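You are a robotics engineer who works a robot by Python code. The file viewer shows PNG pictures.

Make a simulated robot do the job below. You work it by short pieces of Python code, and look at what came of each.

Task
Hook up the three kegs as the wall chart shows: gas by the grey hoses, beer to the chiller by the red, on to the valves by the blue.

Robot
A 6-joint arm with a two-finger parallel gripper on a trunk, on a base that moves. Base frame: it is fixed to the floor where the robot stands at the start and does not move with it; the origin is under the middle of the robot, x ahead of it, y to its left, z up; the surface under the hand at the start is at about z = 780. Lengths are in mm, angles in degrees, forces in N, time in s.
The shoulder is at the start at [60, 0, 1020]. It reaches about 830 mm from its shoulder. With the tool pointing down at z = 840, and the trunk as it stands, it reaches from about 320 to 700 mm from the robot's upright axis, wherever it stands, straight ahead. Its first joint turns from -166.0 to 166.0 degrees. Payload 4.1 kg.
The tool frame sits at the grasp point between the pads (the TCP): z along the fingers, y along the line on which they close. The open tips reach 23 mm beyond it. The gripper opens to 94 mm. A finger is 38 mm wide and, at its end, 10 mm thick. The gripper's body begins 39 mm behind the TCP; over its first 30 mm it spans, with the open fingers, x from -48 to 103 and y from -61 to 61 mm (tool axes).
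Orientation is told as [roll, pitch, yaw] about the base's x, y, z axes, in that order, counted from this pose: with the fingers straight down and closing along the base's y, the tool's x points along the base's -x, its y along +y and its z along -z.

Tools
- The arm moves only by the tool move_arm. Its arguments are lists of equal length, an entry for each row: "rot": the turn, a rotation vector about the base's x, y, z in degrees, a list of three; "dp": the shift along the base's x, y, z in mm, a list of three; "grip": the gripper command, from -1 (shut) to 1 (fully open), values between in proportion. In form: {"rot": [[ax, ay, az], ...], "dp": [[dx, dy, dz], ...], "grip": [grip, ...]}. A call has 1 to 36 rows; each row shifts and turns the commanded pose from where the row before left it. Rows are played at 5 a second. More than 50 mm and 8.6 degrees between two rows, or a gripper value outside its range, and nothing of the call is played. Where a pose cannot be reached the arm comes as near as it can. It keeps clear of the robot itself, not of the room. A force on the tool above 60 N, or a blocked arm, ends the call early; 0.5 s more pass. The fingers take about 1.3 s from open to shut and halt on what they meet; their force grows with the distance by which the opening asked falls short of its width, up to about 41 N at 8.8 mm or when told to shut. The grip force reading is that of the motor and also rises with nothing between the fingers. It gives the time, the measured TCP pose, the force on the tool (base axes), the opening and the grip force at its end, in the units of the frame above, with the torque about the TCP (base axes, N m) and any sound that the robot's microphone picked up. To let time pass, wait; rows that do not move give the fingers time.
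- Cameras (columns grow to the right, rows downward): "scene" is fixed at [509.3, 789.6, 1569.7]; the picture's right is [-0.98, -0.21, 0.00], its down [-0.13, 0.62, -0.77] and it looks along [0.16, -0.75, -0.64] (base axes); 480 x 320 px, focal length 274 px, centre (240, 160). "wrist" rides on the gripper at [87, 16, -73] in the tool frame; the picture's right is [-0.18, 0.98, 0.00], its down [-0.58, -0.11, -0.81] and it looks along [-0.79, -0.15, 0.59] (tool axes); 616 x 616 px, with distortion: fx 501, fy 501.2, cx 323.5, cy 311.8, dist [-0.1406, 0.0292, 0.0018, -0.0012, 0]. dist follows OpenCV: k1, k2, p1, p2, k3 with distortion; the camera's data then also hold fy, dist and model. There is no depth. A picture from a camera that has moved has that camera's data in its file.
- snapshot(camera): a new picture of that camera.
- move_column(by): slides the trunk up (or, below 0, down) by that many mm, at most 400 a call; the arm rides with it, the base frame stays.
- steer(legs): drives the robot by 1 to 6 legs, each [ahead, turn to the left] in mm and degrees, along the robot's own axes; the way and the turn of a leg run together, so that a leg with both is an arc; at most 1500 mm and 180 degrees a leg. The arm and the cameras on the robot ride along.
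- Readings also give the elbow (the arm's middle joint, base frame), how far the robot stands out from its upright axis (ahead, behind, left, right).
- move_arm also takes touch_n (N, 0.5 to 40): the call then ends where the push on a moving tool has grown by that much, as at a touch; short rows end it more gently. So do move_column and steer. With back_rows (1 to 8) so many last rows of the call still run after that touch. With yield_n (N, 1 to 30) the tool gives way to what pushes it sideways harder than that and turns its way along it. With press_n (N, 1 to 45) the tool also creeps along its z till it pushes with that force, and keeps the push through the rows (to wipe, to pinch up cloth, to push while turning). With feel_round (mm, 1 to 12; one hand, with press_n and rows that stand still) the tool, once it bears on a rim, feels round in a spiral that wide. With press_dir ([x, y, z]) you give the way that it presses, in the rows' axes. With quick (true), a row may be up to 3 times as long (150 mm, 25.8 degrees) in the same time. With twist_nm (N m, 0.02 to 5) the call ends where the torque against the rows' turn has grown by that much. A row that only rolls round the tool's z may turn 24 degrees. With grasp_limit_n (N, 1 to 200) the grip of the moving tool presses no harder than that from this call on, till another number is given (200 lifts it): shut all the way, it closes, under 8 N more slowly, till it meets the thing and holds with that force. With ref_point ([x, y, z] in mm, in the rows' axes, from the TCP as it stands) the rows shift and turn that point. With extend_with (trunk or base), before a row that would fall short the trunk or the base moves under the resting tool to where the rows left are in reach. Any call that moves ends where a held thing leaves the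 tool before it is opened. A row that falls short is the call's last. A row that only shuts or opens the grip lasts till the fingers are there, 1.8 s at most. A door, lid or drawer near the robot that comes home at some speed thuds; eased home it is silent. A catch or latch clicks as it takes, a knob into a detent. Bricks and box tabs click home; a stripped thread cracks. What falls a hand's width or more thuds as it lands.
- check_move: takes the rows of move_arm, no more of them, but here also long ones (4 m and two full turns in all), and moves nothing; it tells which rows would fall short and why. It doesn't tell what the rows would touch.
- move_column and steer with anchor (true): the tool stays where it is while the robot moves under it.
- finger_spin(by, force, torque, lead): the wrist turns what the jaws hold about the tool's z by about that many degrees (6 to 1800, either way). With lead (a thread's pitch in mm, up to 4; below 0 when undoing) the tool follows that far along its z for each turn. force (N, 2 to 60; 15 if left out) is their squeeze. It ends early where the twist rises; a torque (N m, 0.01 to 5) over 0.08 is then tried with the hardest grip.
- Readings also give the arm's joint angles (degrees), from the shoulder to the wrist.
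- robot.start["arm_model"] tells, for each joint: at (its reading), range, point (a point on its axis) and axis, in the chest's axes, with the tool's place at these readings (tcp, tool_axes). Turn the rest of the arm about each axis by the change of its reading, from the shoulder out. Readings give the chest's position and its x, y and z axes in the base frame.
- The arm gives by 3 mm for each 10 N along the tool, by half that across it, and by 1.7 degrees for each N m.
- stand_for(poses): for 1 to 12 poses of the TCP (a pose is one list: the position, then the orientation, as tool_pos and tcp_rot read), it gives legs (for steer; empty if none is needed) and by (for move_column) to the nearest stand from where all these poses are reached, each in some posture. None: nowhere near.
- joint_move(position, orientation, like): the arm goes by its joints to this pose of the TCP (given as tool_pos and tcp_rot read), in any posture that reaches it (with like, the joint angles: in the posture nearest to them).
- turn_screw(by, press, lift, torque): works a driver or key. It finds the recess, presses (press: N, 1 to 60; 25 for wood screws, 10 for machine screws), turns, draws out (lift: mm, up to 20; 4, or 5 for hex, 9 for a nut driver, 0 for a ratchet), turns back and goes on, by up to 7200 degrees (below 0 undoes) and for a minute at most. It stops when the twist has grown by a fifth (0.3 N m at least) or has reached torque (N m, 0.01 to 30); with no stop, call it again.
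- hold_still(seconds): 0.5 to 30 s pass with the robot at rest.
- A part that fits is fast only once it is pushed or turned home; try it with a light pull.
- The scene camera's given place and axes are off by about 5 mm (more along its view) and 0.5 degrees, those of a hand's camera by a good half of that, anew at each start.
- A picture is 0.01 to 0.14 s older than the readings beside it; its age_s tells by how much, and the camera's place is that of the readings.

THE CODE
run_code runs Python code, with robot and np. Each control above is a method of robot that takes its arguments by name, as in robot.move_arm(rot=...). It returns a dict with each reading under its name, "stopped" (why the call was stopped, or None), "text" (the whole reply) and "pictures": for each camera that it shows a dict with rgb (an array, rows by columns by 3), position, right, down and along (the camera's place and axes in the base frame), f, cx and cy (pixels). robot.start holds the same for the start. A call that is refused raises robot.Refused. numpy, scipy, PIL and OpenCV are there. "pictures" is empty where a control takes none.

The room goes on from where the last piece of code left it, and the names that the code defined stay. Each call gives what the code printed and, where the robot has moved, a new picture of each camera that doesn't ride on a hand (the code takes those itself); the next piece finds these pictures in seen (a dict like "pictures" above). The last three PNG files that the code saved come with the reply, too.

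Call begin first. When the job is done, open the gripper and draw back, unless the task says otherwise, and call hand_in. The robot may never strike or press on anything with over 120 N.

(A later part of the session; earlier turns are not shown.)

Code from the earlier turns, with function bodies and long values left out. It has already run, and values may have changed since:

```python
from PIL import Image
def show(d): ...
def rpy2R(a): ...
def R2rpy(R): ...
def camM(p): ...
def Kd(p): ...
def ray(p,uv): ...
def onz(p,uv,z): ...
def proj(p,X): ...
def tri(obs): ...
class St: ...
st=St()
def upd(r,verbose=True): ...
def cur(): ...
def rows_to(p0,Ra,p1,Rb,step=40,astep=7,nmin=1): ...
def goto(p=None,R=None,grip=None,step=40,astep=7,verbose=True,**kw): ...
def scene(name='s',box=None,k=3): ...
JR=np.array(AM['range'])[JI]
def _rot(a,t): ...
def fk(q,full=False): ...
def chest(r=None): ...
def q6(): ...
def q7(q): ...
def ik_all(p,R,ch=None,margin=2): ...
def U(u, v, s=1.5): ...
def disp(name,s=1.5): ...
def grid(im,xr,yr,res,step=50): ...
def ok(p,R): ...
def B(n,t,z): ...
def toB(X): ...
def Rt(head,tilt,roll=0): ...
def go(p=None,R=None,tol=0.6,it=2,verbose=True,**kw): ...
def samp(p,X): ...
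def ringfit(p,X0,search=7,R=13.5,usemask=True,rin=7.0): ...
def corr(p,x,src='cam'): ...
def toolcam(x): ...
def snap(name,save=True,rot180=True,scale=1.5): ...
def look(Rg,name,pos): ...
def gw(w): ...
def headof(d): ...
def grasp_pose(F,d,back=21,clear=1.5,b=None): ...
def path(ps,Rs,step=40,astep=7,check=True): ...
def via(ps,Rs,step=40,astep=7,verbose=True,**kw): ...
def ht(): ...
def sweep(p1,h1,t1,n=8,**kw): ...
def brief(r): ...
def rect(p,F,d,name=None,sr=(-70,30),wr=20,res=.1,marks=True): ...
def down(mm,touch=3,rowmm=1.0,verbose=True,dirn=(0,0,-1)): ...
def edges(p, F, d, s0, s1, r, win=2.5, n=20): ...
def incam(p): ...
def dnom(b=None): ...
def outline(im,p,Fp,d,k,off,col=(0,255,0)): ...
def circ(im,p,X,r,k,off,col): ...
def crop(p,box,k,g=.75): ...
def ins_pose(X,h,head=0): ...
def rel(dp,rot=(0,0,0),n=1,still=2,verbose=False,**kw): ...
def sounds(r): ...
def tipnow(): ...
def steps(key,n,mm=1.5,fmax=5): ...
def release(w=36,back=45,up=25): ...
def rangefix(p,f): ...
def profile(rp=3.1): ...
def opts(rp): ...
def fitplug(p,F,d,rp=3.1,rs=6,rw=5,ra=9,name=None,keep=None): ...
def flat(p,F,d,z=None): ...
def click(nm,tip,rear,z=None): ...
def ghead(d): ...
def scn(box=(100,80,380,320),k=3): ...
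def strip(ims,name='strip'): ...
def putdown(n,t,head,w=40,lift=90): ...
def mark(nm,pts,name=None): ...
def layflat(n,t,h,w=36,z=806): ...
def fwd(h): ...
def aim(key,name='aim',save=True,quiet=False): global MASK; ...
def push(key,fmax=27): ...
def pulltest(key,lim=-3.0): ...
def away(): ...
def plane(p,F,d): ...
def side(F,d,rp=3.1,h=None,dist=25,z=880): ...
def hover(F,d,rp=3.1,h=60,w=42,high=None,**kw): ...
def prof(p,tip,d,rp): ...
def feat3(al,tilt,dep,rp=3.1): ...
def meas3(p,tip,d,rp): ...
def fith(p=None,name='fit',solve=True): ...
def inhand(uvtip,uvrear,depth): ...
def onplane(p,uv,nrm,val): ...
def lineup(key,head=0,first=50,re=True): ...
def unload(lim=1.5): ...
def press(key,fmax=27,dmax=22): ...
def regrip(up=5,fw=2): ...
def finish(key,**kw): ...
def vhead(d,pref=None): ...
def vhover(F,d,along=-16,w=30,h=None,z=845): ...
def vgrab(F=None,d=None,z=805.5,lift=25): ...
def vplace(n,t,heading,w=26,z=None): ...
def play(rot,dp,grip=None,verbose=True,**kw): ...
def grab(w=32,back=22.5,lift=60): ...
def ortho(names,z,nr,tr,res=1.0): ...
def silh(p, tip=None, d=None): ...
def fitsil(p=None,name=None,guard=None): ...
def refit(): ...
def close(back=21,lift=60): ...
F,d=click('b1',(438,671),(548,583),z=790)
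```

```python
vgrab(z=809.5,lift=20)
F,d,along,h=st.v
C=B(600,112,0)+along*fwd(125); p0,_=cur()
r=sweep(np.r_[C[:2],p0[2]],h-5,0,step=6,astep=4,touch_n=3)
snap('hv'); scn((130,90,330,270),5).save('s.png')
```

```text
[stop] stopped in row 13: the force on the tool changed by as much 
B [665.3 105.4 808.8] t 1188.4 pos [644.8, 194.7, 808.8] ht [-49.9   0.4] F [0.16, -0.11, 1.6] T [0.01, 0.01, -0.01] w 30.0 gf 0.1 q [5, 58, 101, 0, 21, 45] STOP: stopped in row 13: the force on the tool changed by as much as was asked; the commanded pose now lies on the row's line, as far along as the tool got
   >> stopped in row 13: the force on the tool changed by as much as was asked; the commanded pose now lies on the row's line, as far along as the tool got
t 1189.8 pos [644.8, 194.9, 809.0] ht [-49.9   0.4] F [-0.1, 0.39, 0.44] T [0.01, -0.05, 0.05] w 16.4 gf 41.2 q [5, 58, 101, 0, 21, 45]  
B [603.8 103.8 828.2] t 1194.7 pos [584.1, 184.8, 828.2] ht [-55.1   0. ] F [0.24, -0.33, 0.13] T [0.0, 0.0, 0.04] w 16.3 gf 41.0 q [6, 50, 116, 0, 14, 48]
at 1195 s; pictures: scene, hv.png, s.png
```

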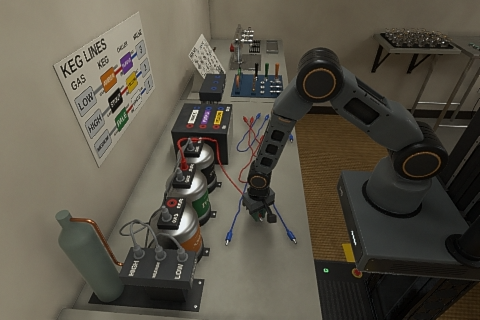

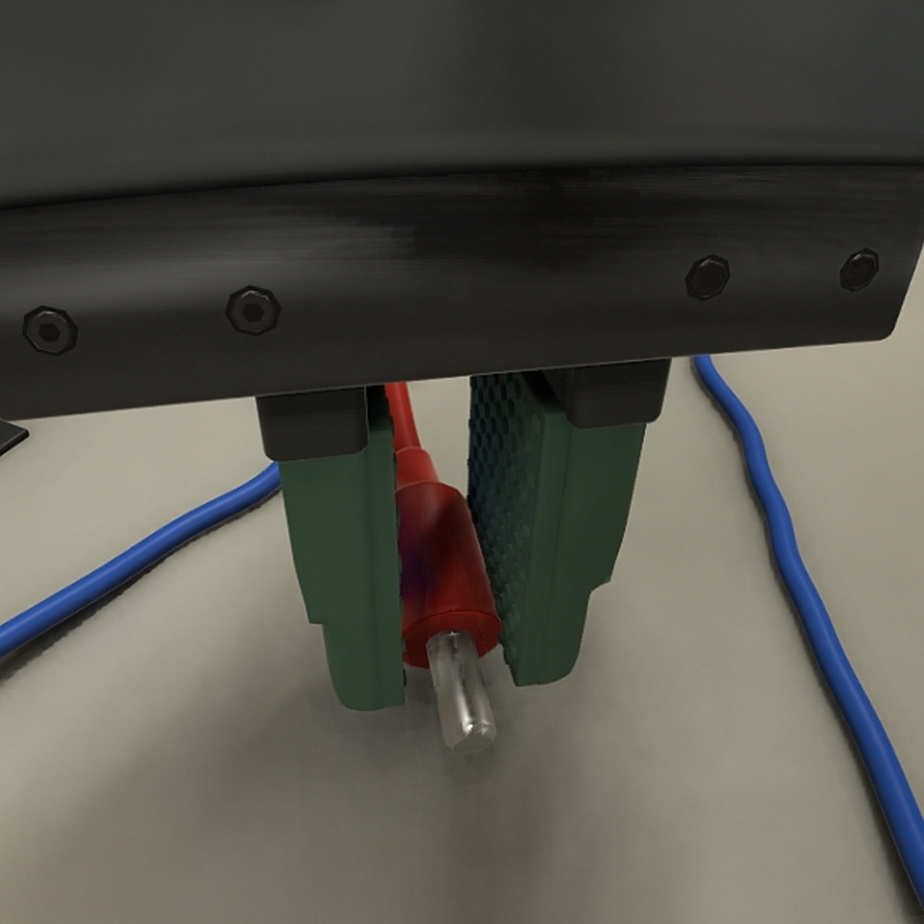

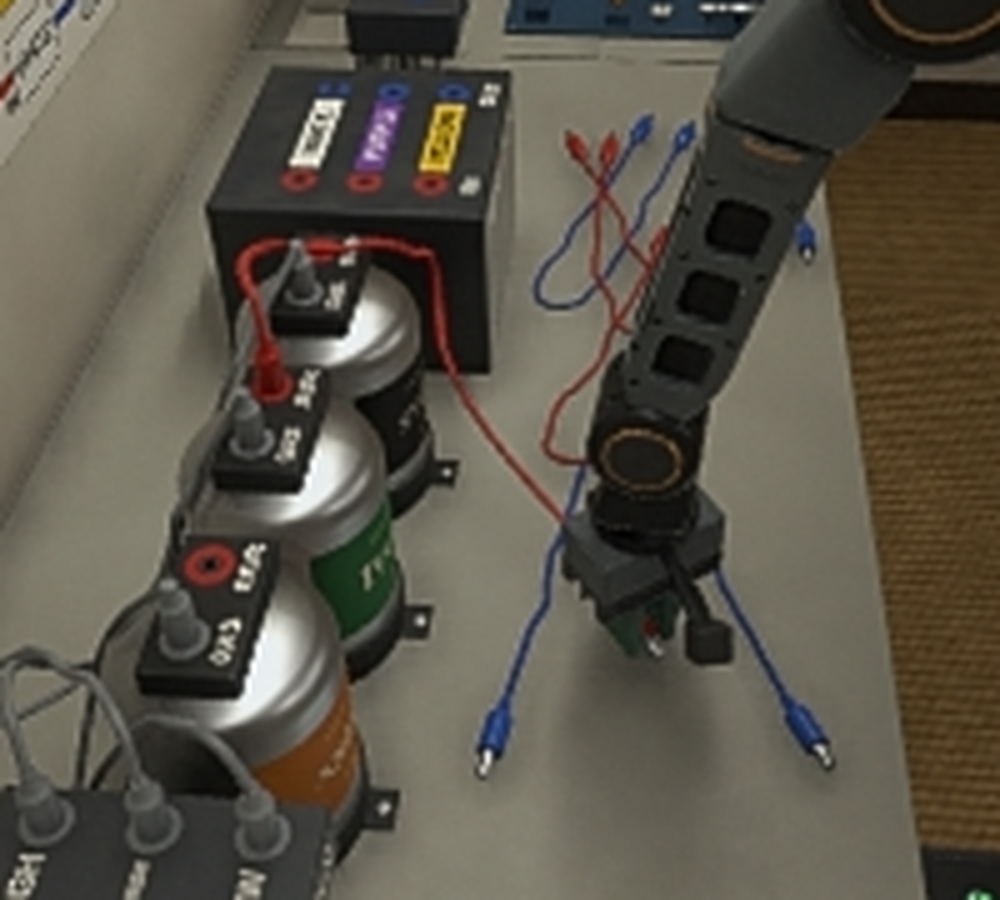

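```python
print(ik_all(B(640,0,1480),Rt(-30,70)))
r=sweep(B(640,40,1050),-45,10,step=20,touch_n=3)
if not r['stopped']: r=sweep(B(670,-40,1300),-35,45,step=20,touch_n=3)
a=scn((100,20,330,270),3)
if not r['stopped']: r=sweep(B(640,0,1480),-30,70,step=20,touch_n=3)
b=scn((100,20,330,270),3)
strip([a,b])
```

```text
[array([ 12.7, -16.2,  98.6, -30.3,  32. ,  32.2]), array([  12.7,  -16.2,   98.6,  149.7,  -32. , -147.8])]
B [ 640.7   41.8 1051.1] t 1204.8 pos [629.1, 128.4, 1051.1] ht [-44.9   9.7] F [0.29, -0.01, -0.04] T [0.02, 0.01, 0.03] w 16.3 gf 40.9 q [11, 19, 116, -9, 38, 39]  
B [ 669.8  -39.  1300.3] t 1215.9 pos [668.9, 52.3, 1300.3] ht [-35.   45.1] F [0.03, -0.61, -0.31] T [0.0, 0.02, -0.03] w 16.3 gf 40.8 q [18, -2, 105, -20, 35, 28]  
B [ 639.2   -3.4 1480.1] t 1224.0 pos [633.7, 83.4, 1480.1] ht [-30.2  69.9] F [-0.34, -0.13, -0.63] T [-0.04, 0.04, -0.01] w 16.3 gf 41.1 q [13, -16, 99, -30, 32, 32]  
at 1224 s; pictures: scene, strip.png
```

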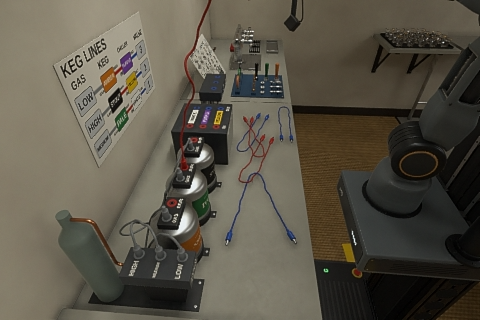

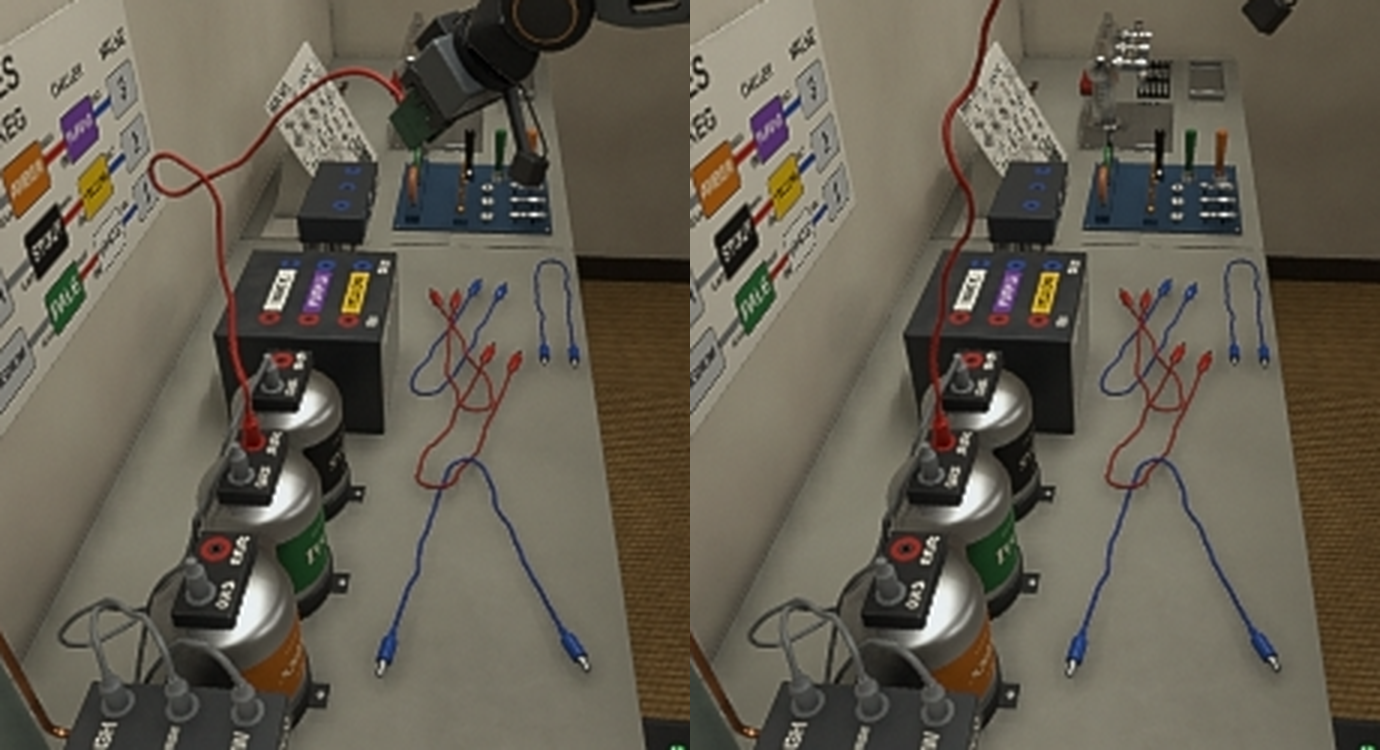

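```python
r=sweep(B(540,30,1330),-35,45,step=20,touch_n=3)
if not r['stopped']: r=sweep(B(520,40,1100),-45,10,step=20,touch_n=3)
if not r['stopped']: r=sweep(B(540,90,900),-55,0,step=20,touch_n=3)
a=scn((100,60,330,290),3)
if not r['stopped']: r=sweep(B(590,180,835),-68,0,step=15,touch_n=3)
b=scn((100,60,330,290),3)
strip([a,b]); snap('hv')
```

```text
B [ 540.6   32.8 1330.7] t 1231.9 pos [531.1, 105.9, 1330.7] ht [-34.9  45.2] F [0.04, 0.24, -0.16] T [0.0, 0.03, 0.04] w 16.3 gf 41.0 q [11, -30, 123, -23, 46, 33]  
B [ 520.7   39.1 1097.7] t 1241.8 pos [510.6, 109.4, 1097.7] ht [-45.1  10.1] F [0.11, 0.08, -0.64] T [0.0, 0.03, 0.01] w 16.3 gf 41.1 q [17, -6, 136, -7, 41, 32]  
B [538.8  90.2 900.4] t 1250.8 pos [521.6, 162.5, 900.4] ht [-54.8  -0. ] F [0.1, -0.19, 0.06] T [-0.01, -0.01, -0.01] w 16.3 gf 41.3 q [10, 32, 133, 0, 14, 44]  
B [591.7 181.  834.3] t 1256.3 pos [561.7, 259.6, 834.3] ht [-68.1   0.2] F [0.09, -0.25, -0.4] T [0.0, -0.02, 0.02] w 16.3 gf 41.2 q [-6, 48, 119, -1, 13, 74]
at 1256 s; pictures: scene, strip.png, hv.png
```

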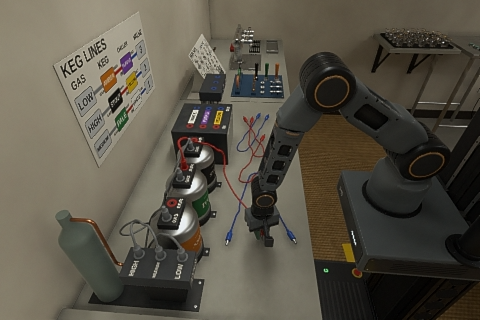

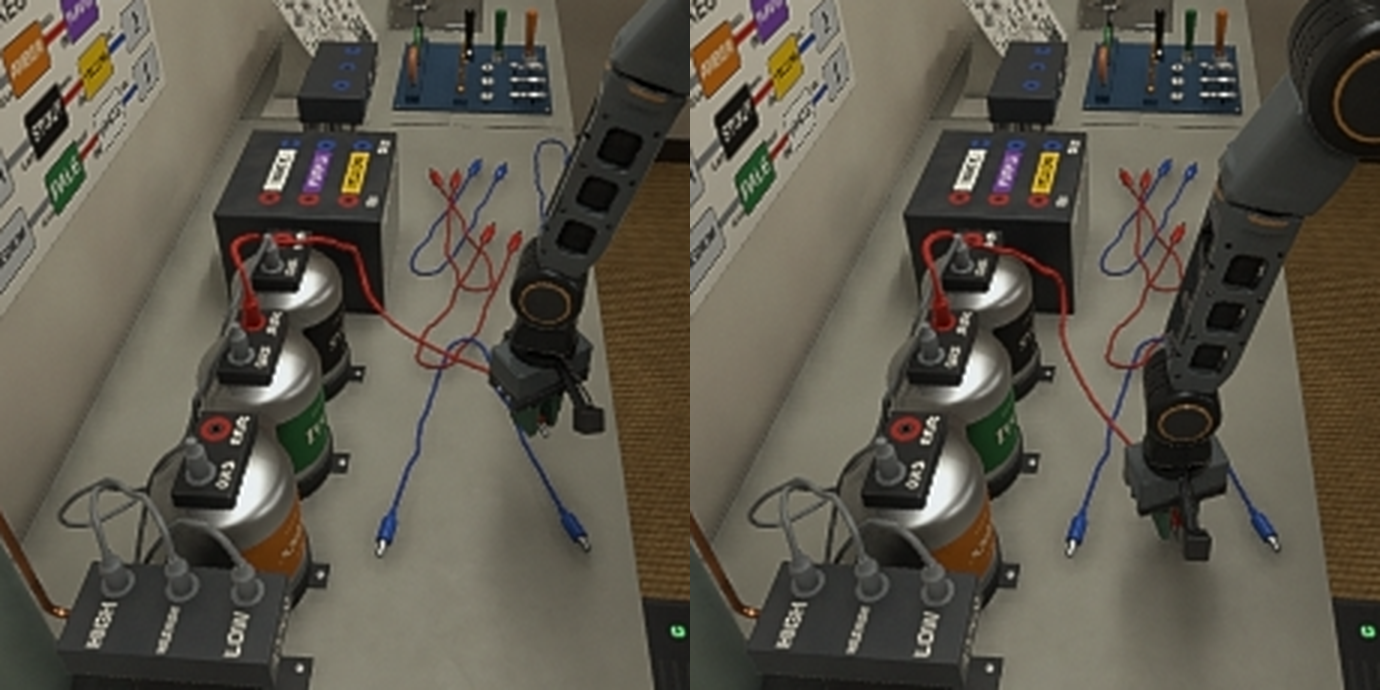

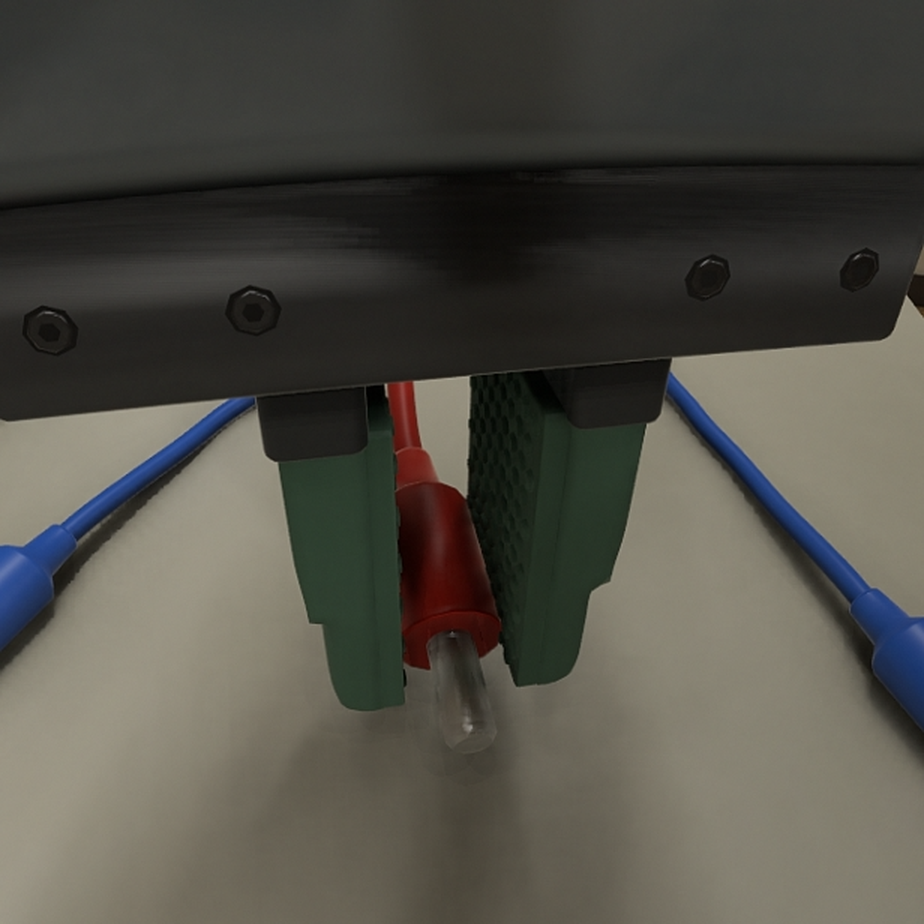

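```python
p0,_=cur()
r=via([np.r_[p0[:2],806]],[Rt(-68,0)],step=2,touch_n=2.5)
rel([0,0,0],grip=gw(24),still=5); snap('put'); rel([0,0,70],n=7); snap('put2')
scn((100,60,330,290),3).save('s.png')
```

```text
[stop] stopped in row 16: the force on the tool changed by as much 
B [590.7 180.5 808.1] t 1260.0 pos [560.7, 259.0, 808.1] ht [-68.1  -0.2] F [0.7, -0.6, 1.2] T [0.02, 0.0, -0.02] w 16.3 gf 41.3 q [-6, 53, 117, 2, 10, 72] STOP: stopped in row 16: the force on the tool changed by as much as was asked; the commanded pose now lies on the row's line, as far along as the tool got
   >> stopped in row 16: the force on the tool changed by as much as was asked; the commanded pose now lies on the row's line, as far along as the tool got
at 1263 s; pictures: scene, put.png, put2.png, s.png
```

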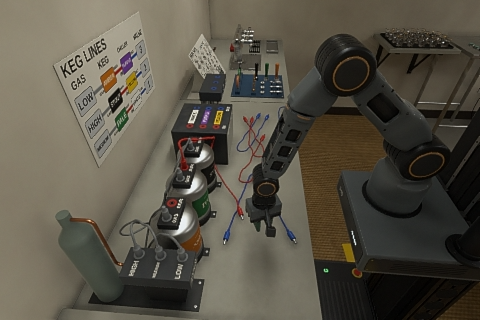

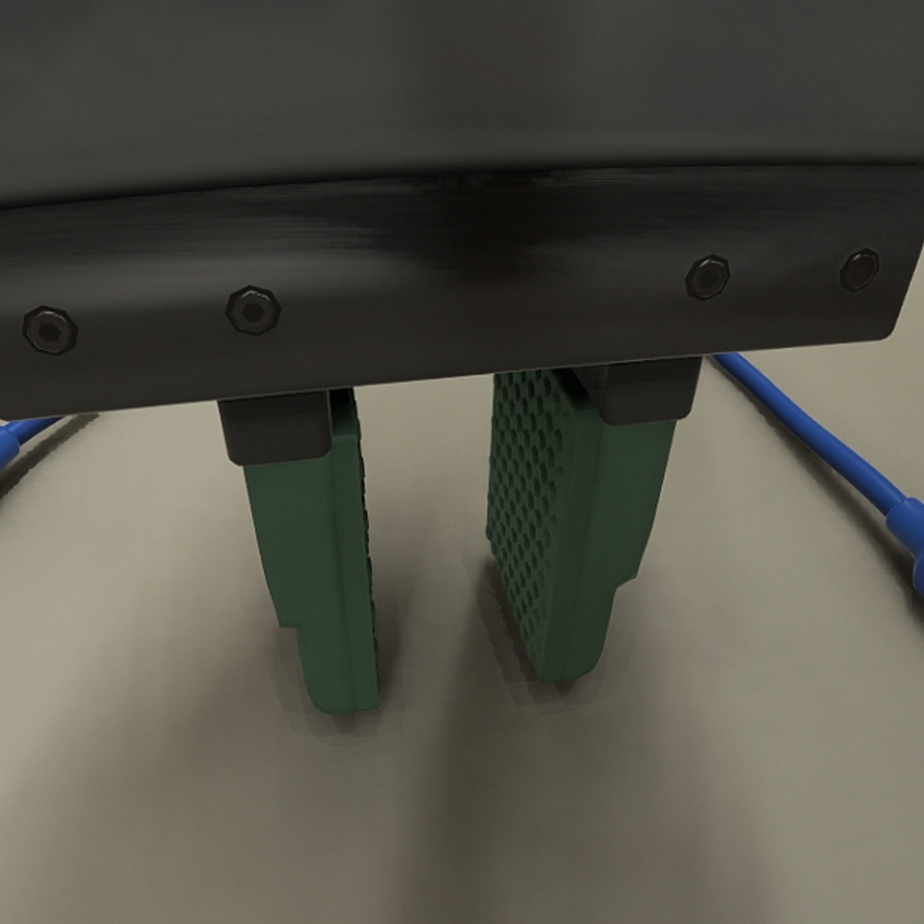

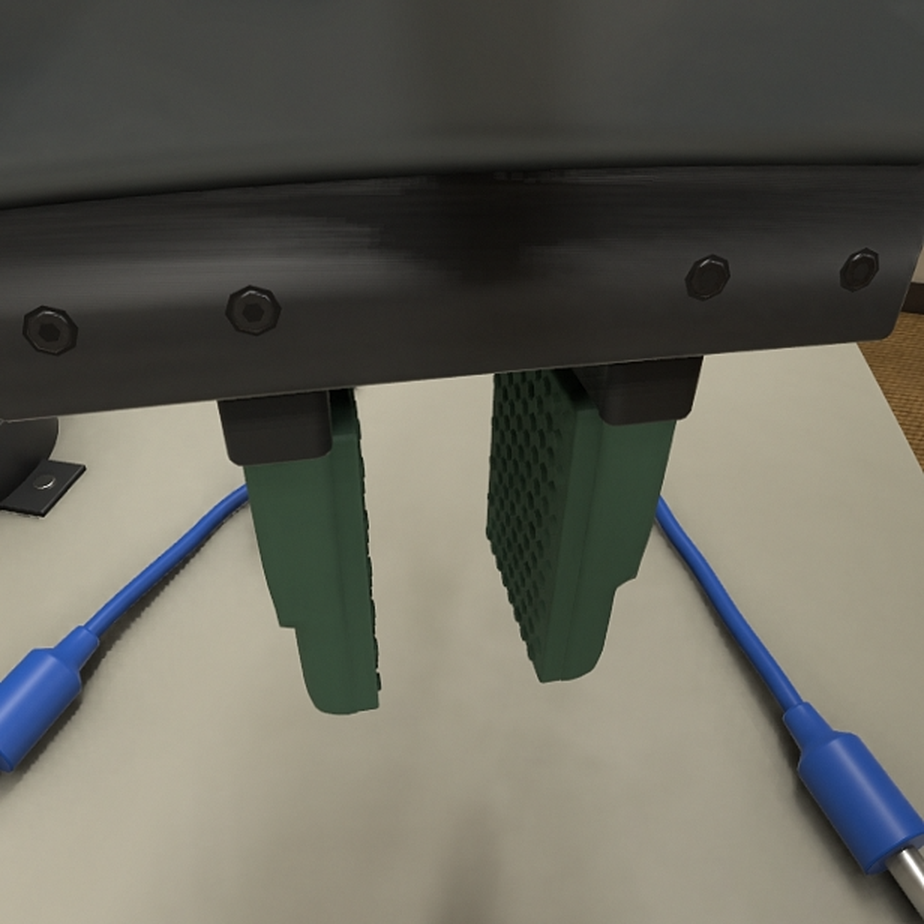

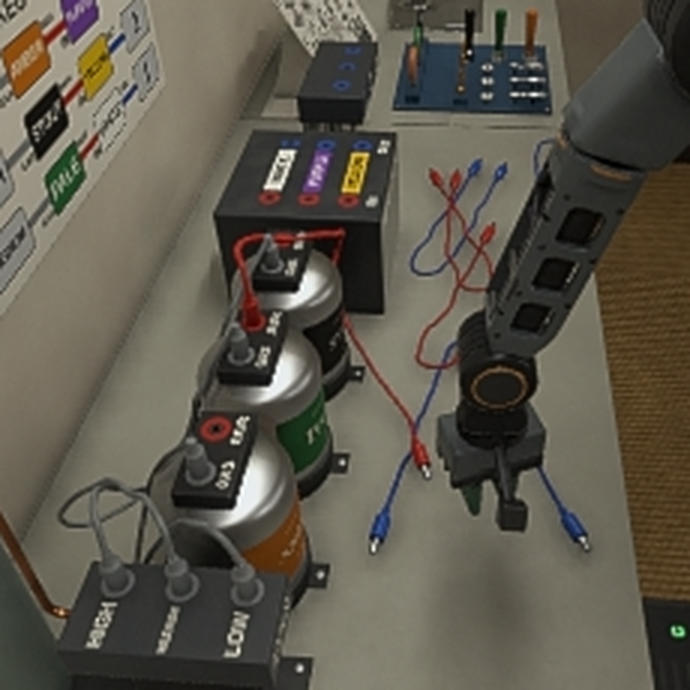

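```python
sweep(B(600,170,960),-30,-15,step=30,grip=1,verbose=False)
sweep(B(600,110,980),0,-22,step=30,grip=1); snap('b1')
sweep(B(590,-60,1000),0,-22,step=30,grip=1); snap('b2')
im=ortho(['b1','b2'],788,(430,800),(-330,300),0.6)
Image.fromarray(im).save('o.png') if isinstance(im,np.ndarray) else im.save('o.png')
```

```text
B [599.8 109.5 978.2] t 1267.6 pos [579.4, 189.9, 978.2] ht [  0. -22.] F [-0.18, -0.36, 0.13] T [-0.01, -0.03, 0.0] w 94.2 gf 0.1 q [4, 34, 108, -2, 60, -3]  
B [588.  -59.9 999.7] t 1269.9 pos [590.7, 20.5, 999.7] ht [ -0.2 -22. ] F [-0.1, -0.27, 0.16] T [-0.02, 0.02, -0.01] w 94.2 gf 0.0 q [25, 36, 100, -10, 65, -20]
at 1270 s; pictures: scene, b1.png, b2.png, o.png
```

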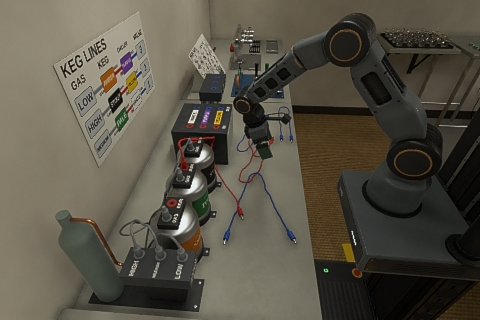

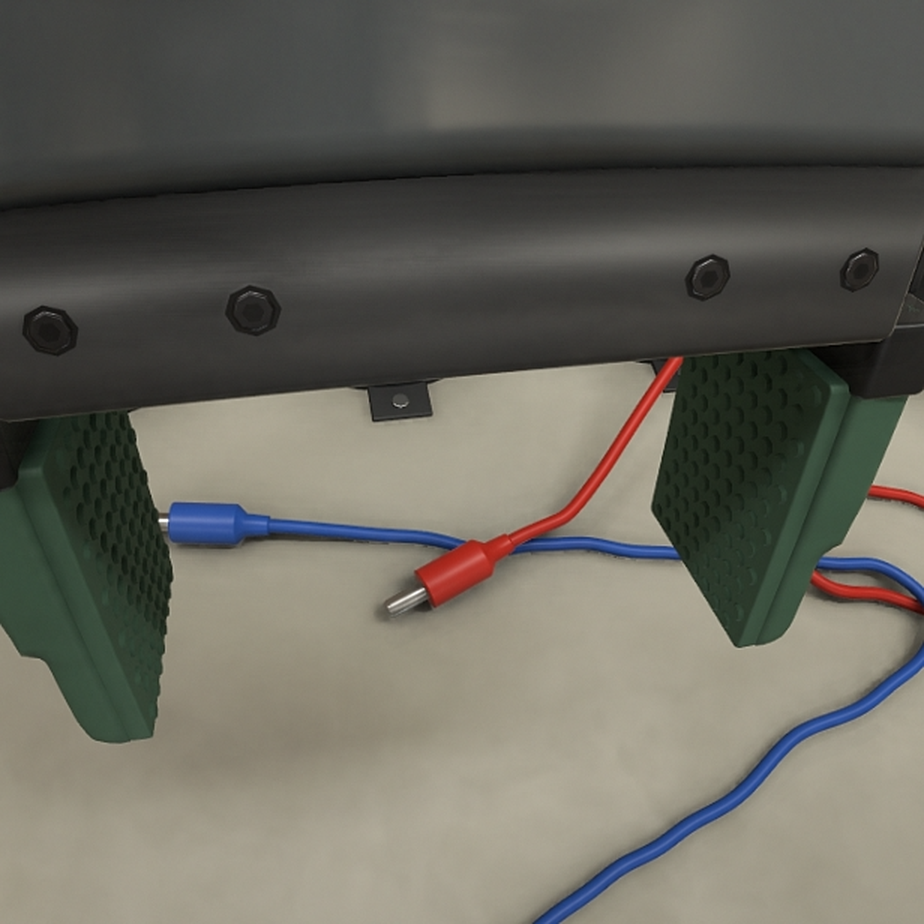

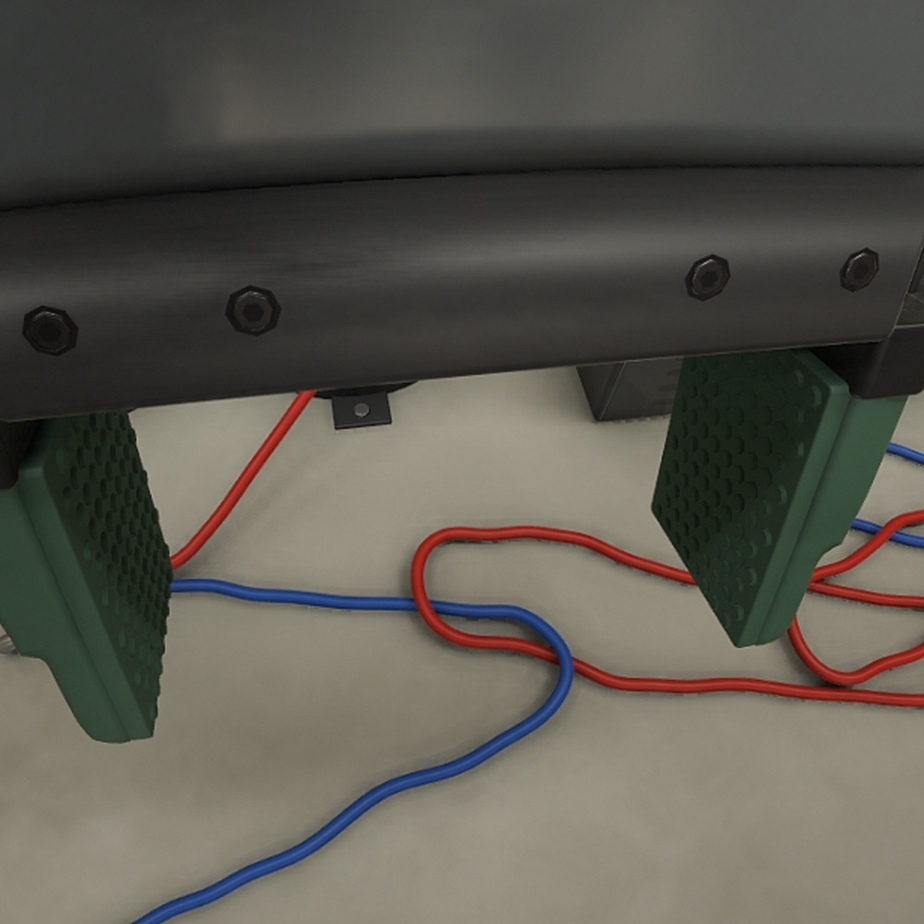

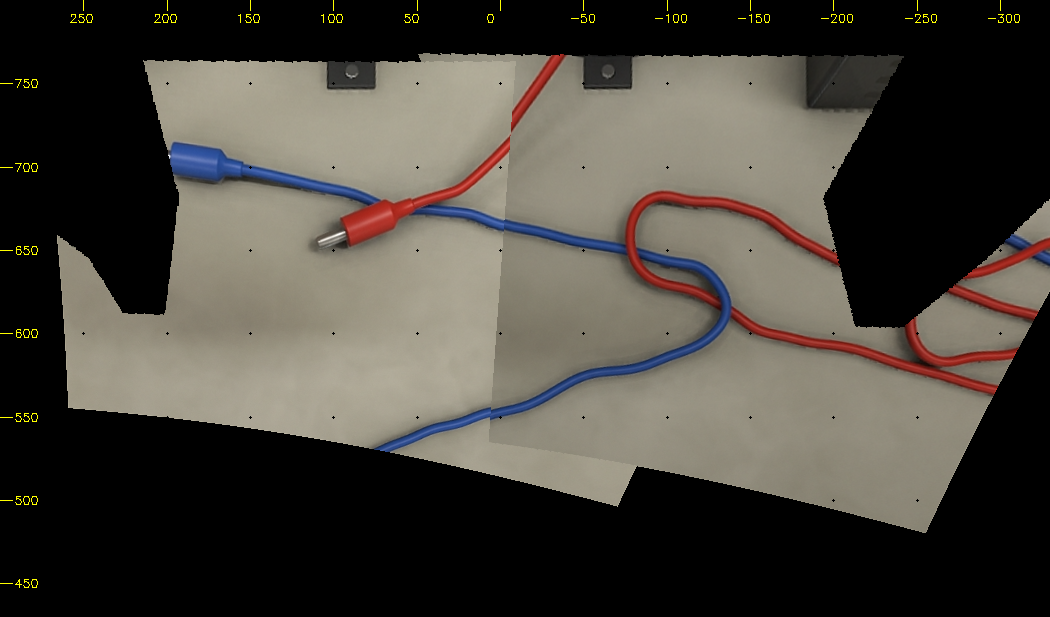

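```python
sweep(B(520,170,960),0,-15,step=30,grip=1); snap('b1')
im=ortho(['b1'],788,(400,720),(0,400),0.5)
Image.fromarray(im).save('o.png') if isinstance(im,np.ndarray) else im.save('o.png')
```

```text
B [520.8 172.5 960. ] t 1273.7 pos [492.6, 241.6, 960.0] ht [ -0. -15.] F [-0.73, 0.57, 0.15] T [-0.05, -0.04, -0.01] w 94.2 gf 0.0 q [-5, 25, 130, 1, 40, 3]
at 1274 s; pictures: scene, b1.png, o.png
```

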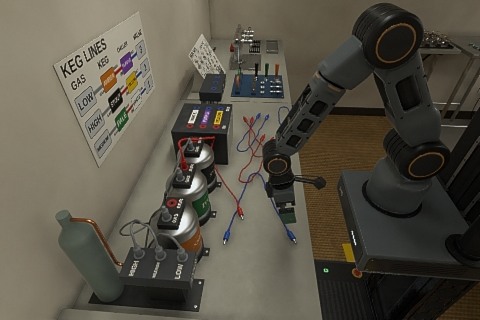

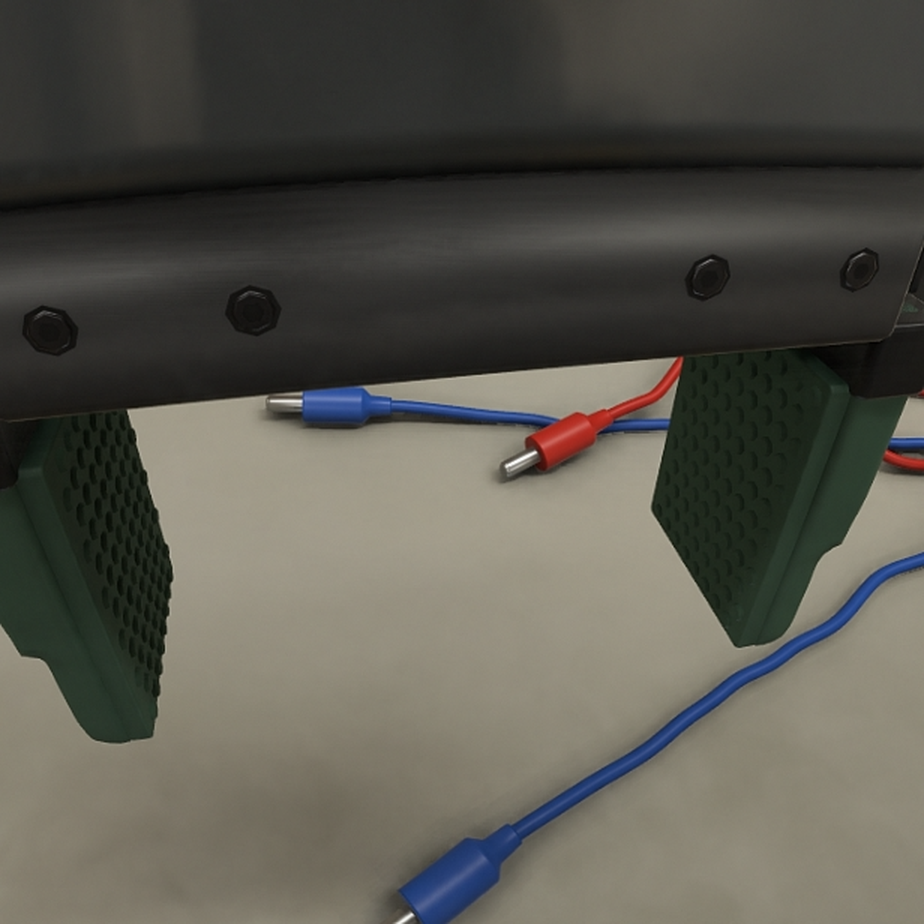

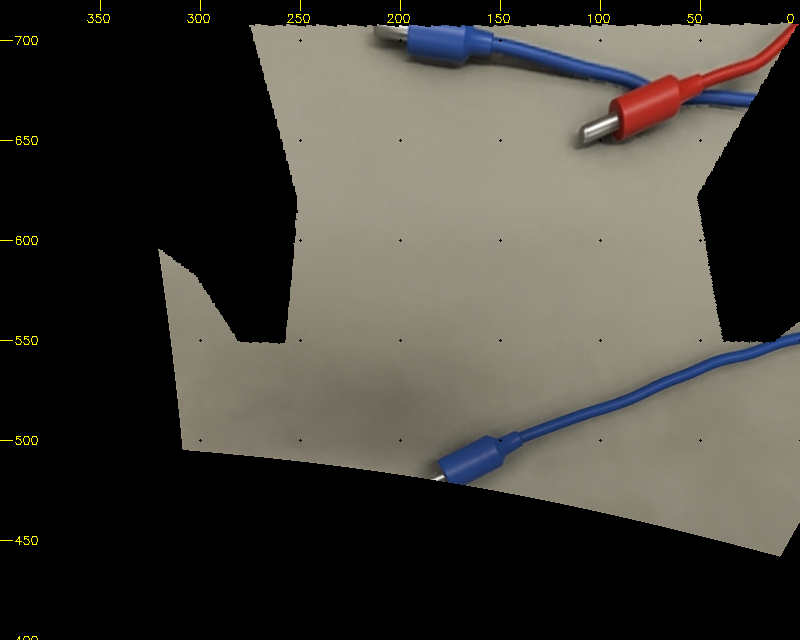

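```python
F=B(483,177,788); d=fwd(117)
print(ik_all(F-16*d+[0,0,18],Rt(-63,0)), JR)
vhover(F,d,along=-14,w=34)
```

```text
[array([ -4. ,  50.3, 135.7,  -0. ,  -6. ,  66.3])] [[-164.  164.]
 [ -84.  118.]
 [   2.  147.]
 [-164.  164.]
 [-115.  115.]
 [-172.  172.]]
Traceback (most recent call last):
  File "code75", line 7, in vhover
    sweep(np.r_[C[:2],max(z+40,min(p0[2],950))],h,0,grip=gw(w),step=30,verbose=False)
    ~~~~~^^^^^^^^^^^^^^^^^^^^^^^^^^^^^^^^^^^^^^^^^^^^^^^^^^^^^^^^^^^^^^^^^^^^^^^^^^^^
  File "code19", line 31, in sweep
    return via([p0+(np.array(p1)-p0)*x for x in a],[Rt(h0+(h1-h0)*x,t0+(t1-t0)*x) for x in a],**kw)
  File "code19", line 22, in via
    rot,dp=path(ps,Rs,step,astep)
           ~~~~^^^^^^^^^^^^^^^^^^
  File "code19", line 17, in path
    if not s: raise RuntimeError('no IK on the way at %s'%toB(p0))
              ^^^^^^^^^^^^^^^^^^^^^^^^^^^^^^^^^^^^^^^^^^^^^^^^^^^^
RuntimeError: no IK on the way at [489.4 164.5 950. ]
at 1274 s; pictures: none, as the robot has not moved
```

```python
sweep(B(520,165,885),-50,-5,step=20,grip=gw(34))
vhover(F,d,along=-14,w=34)
```

```text
B [520.2 162.9 885.1] t 1275.7 pos [493.3, 232.0, 885.1] ht [-49.9  -5.1] F [-0.16, 0.06, -0.2] T [0.04, -0.01, -0.01] w 33.8 gf 0.0 q [-1, 34, 135, 17, 14, 34]
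at 1279 s; pictures: scene, hv.png
```

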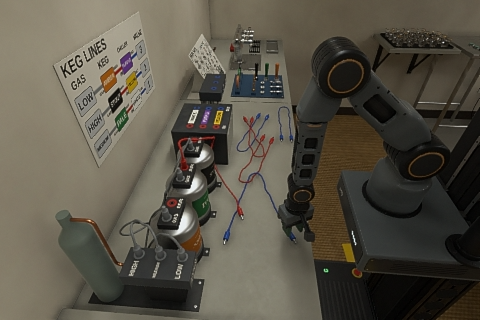

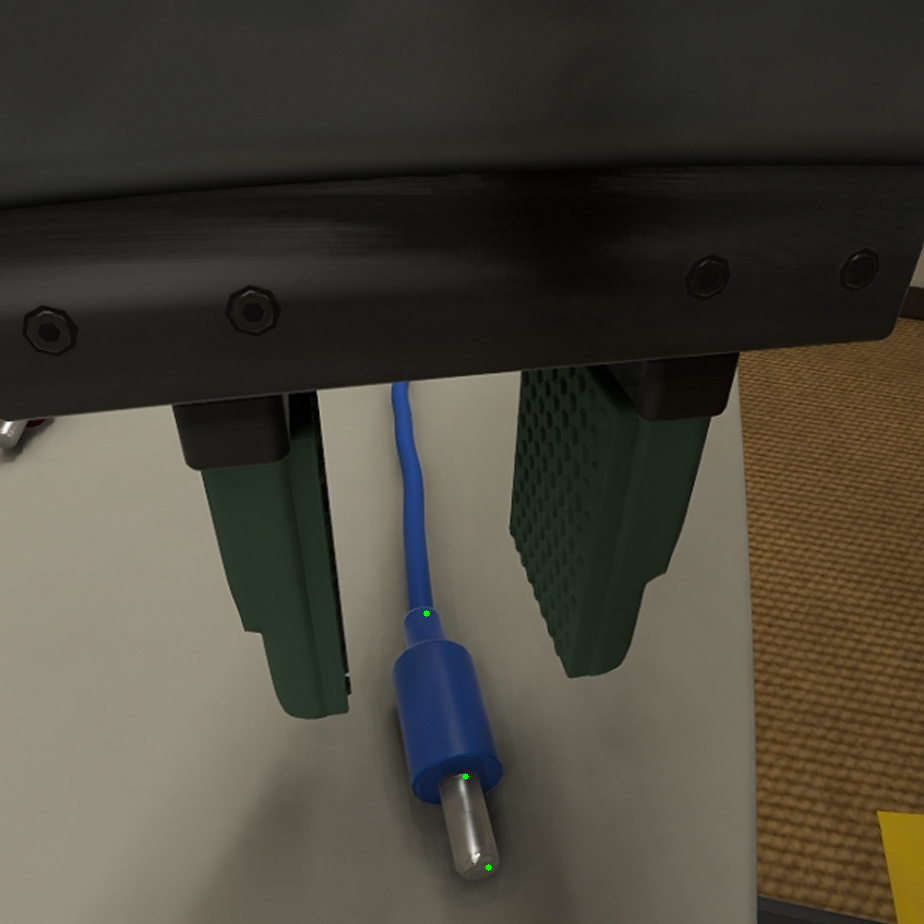

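```python
vgrab(z=805.5,lift=25)
r=sweep(B(570,110,930),-60,0,step=20,touch_n=3)
if not r['stopped']: r=sweep(B(610,-60,1130),-55,5,step=20,touch_n=3)
a=scn((150,60,350,290),3)
if not r['stopped']: r=sweep(B(620,-130,1280),-50,20,step=20,touch_n=3)
b=scn((150,60,350,290),3)
strip([a,b])
```

```text
B [490.2 166.3 804.2] t 1283.0 pos [463.1, 231.3, 804.2] ht [-63.    0.1] F [0.29, -0.05, -0.12] T [-0.02, -0.01, 0.0] w 33.8 gf 0.1 q [-5, 51, 136, 0, -6, 67]  
t 1284.6 pos [463.1, 231.4, 804.1] ht [-63.    0.1] F [0.08, -0.14, 0.17] T [0.0, 0.02, -0.03] w 16.4 gf 41.3 q [-5, 51, 136, 0, -6, 67]  
B [570.4 111.3 930.1] t 1291.8 pos [550.0, 187.7, 930.1] ht [-60.   0.] F [-0.04, -0.03, 0.08] T [0.02, 0.01, 0.03] w 16.4 gf 40.8 q [5, 29, 128, 0, 22, 54]  
B [ 609.7  -59.  1129.6] t 1303.2 pos [612.1, 24.3, 1129.6] ht [-55.3   4.9] F [-0.1, -0.48, -0.79] T [0.03, 0.02, 0.0] w 16.4 gf 41.3 q [27, 14, 106, -3, 56, 30]  
B [ 620.8 -131.4 1280.4] t 1310.7 pos [632.9, -45.9, 1280.4] ht [-49.8  19.9] F [0.07, 0.2, -0.65] T [0.03, 0.06, 0.03] w 16.4 gf 41.1 q [32, 9, 88, -6, 64, 18]
at 1311 s; pictures: scene, strip.png
```

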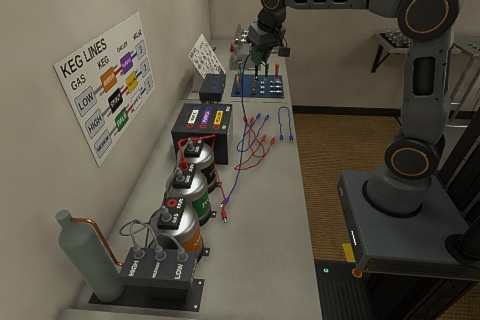

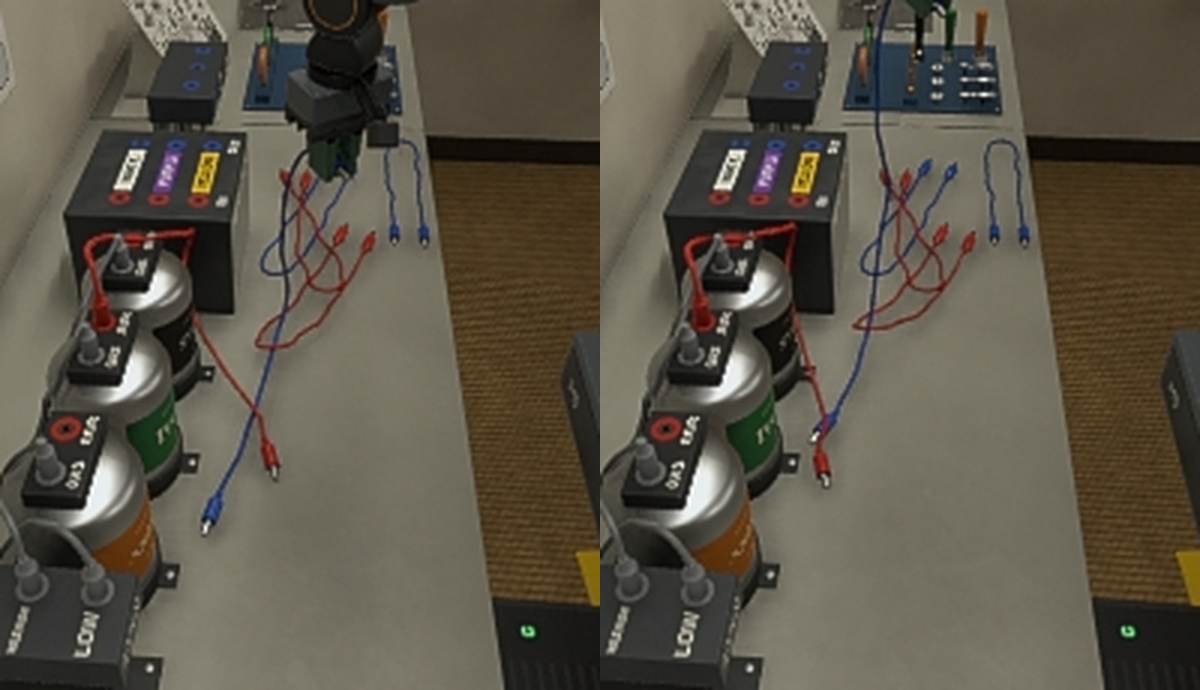

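```python
r=sweep(B(600,-170,1400),-45,40,step=15,touch_n=3)
a=scn((150,20,350,290),3)
if not r['stopped']: r=sweep(B(590,-170,1520),-40,60,step=15,touch_n=3)
b=scn((150,20,350,290),3)
strip([a,b])
```

```text
B [ 597.2 -170.7 1402.3] t 1316.4 pos [614.8, -88.1, 1402.3] ht [-45.  40.] F [0.04, -0.42, -0.75] T [0.02, 0.06, -0.03] w 16.4 gf 40.4 q [38, 1, 82, -5, 57, 7]  
B [ 589.9 -170.9 1518.7] t 1322.9 pos [607.6, -89.3, 1518.7] ht [-40.1  60.4] F [0.02, 0.2, -0.51] T [0.05, 0.06, -0.01] w 16.4 gf 40.8 q [41, -3, 74, 2, 49, -2]
at 1324 s; pictures: scene, strip.png
```

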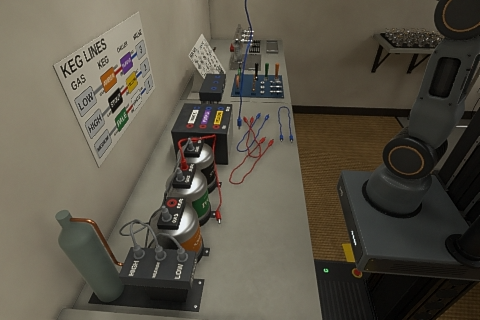

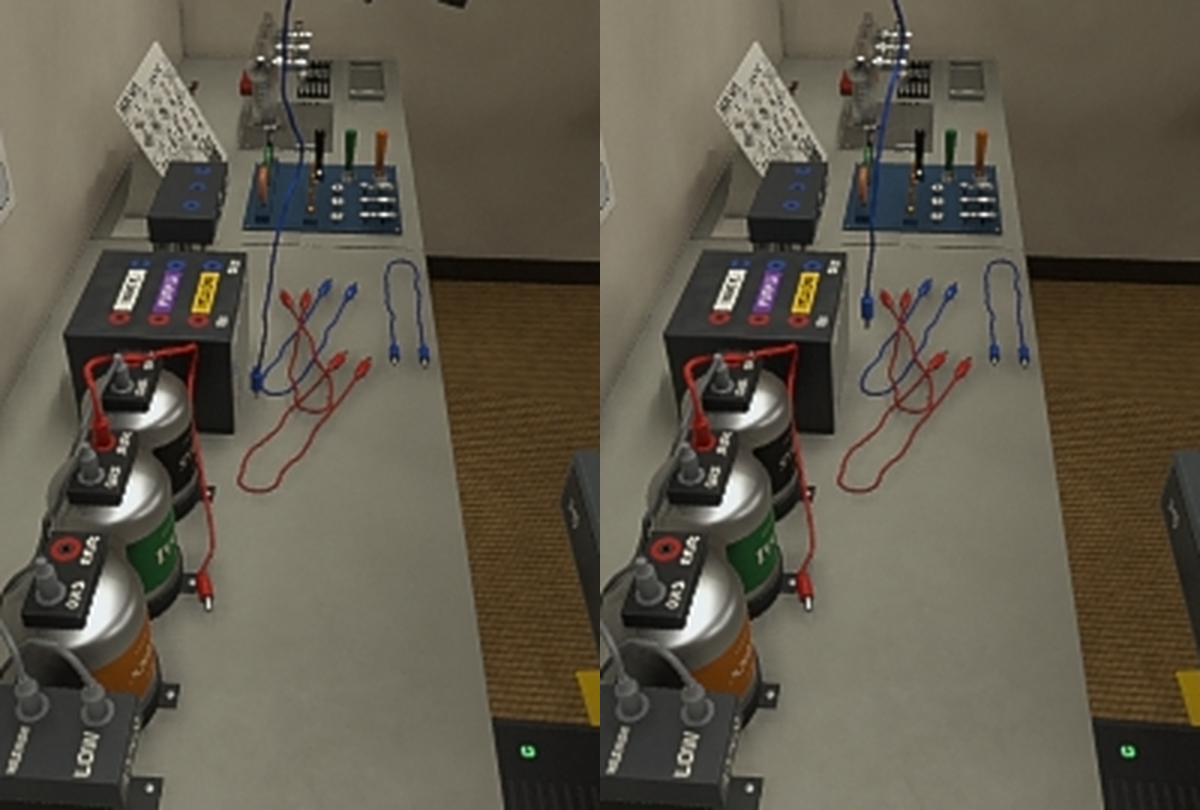

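```python
r=sweep(B(560,100,1520),-10,55,step=20,touch_n=3)
if not r['stopped']: r=sweep(B(590,310,1500),10,45,step=20,touch_n=3)
robot.hold_still(seconds=1.5)
a=scn((130,60,380,320),3)
if not r['stopped']: r=sweep(B(590,310,1380),20,30,step=15,touch_n=3)
b=scn((130,60,380,320),3)
strip([a,b])
```

```text
B [ 561.6  102.  1520. ] t 1335.0 pos [542.6, 177.3, 1520.0] ht [-9.8 54.9] F [0.16, 0.3, -0.66] T [0.0, 0.06, 0.05] w 16.4 gf 41.6 q [5, -25, 90, -4, 60, 4]  
B [ 590.7  308.6 1502.6] t 1344.2 pos [543.4, 385.9, 1502.6] ht [10.  45.1] F [0.14, -0.26, -0.35] T [0.0, 0.03, 0.04] w 16.4 gf 41.0 q [-31, -10, 77, -15, 70, 20]  
B [ 587.4  311.8 1377.8] t 1352.6 pos [539.7, 388.6, 1377.8] ht [20.2 29.9] F [-0.27, 0.19, -0.27] T [-0.04, 0.05, 0.0] w 16.4 gf 41.4 q [-27, -11, 96, -3, 66, 6]
at 1353 s; pictures: scene, strip.png
```

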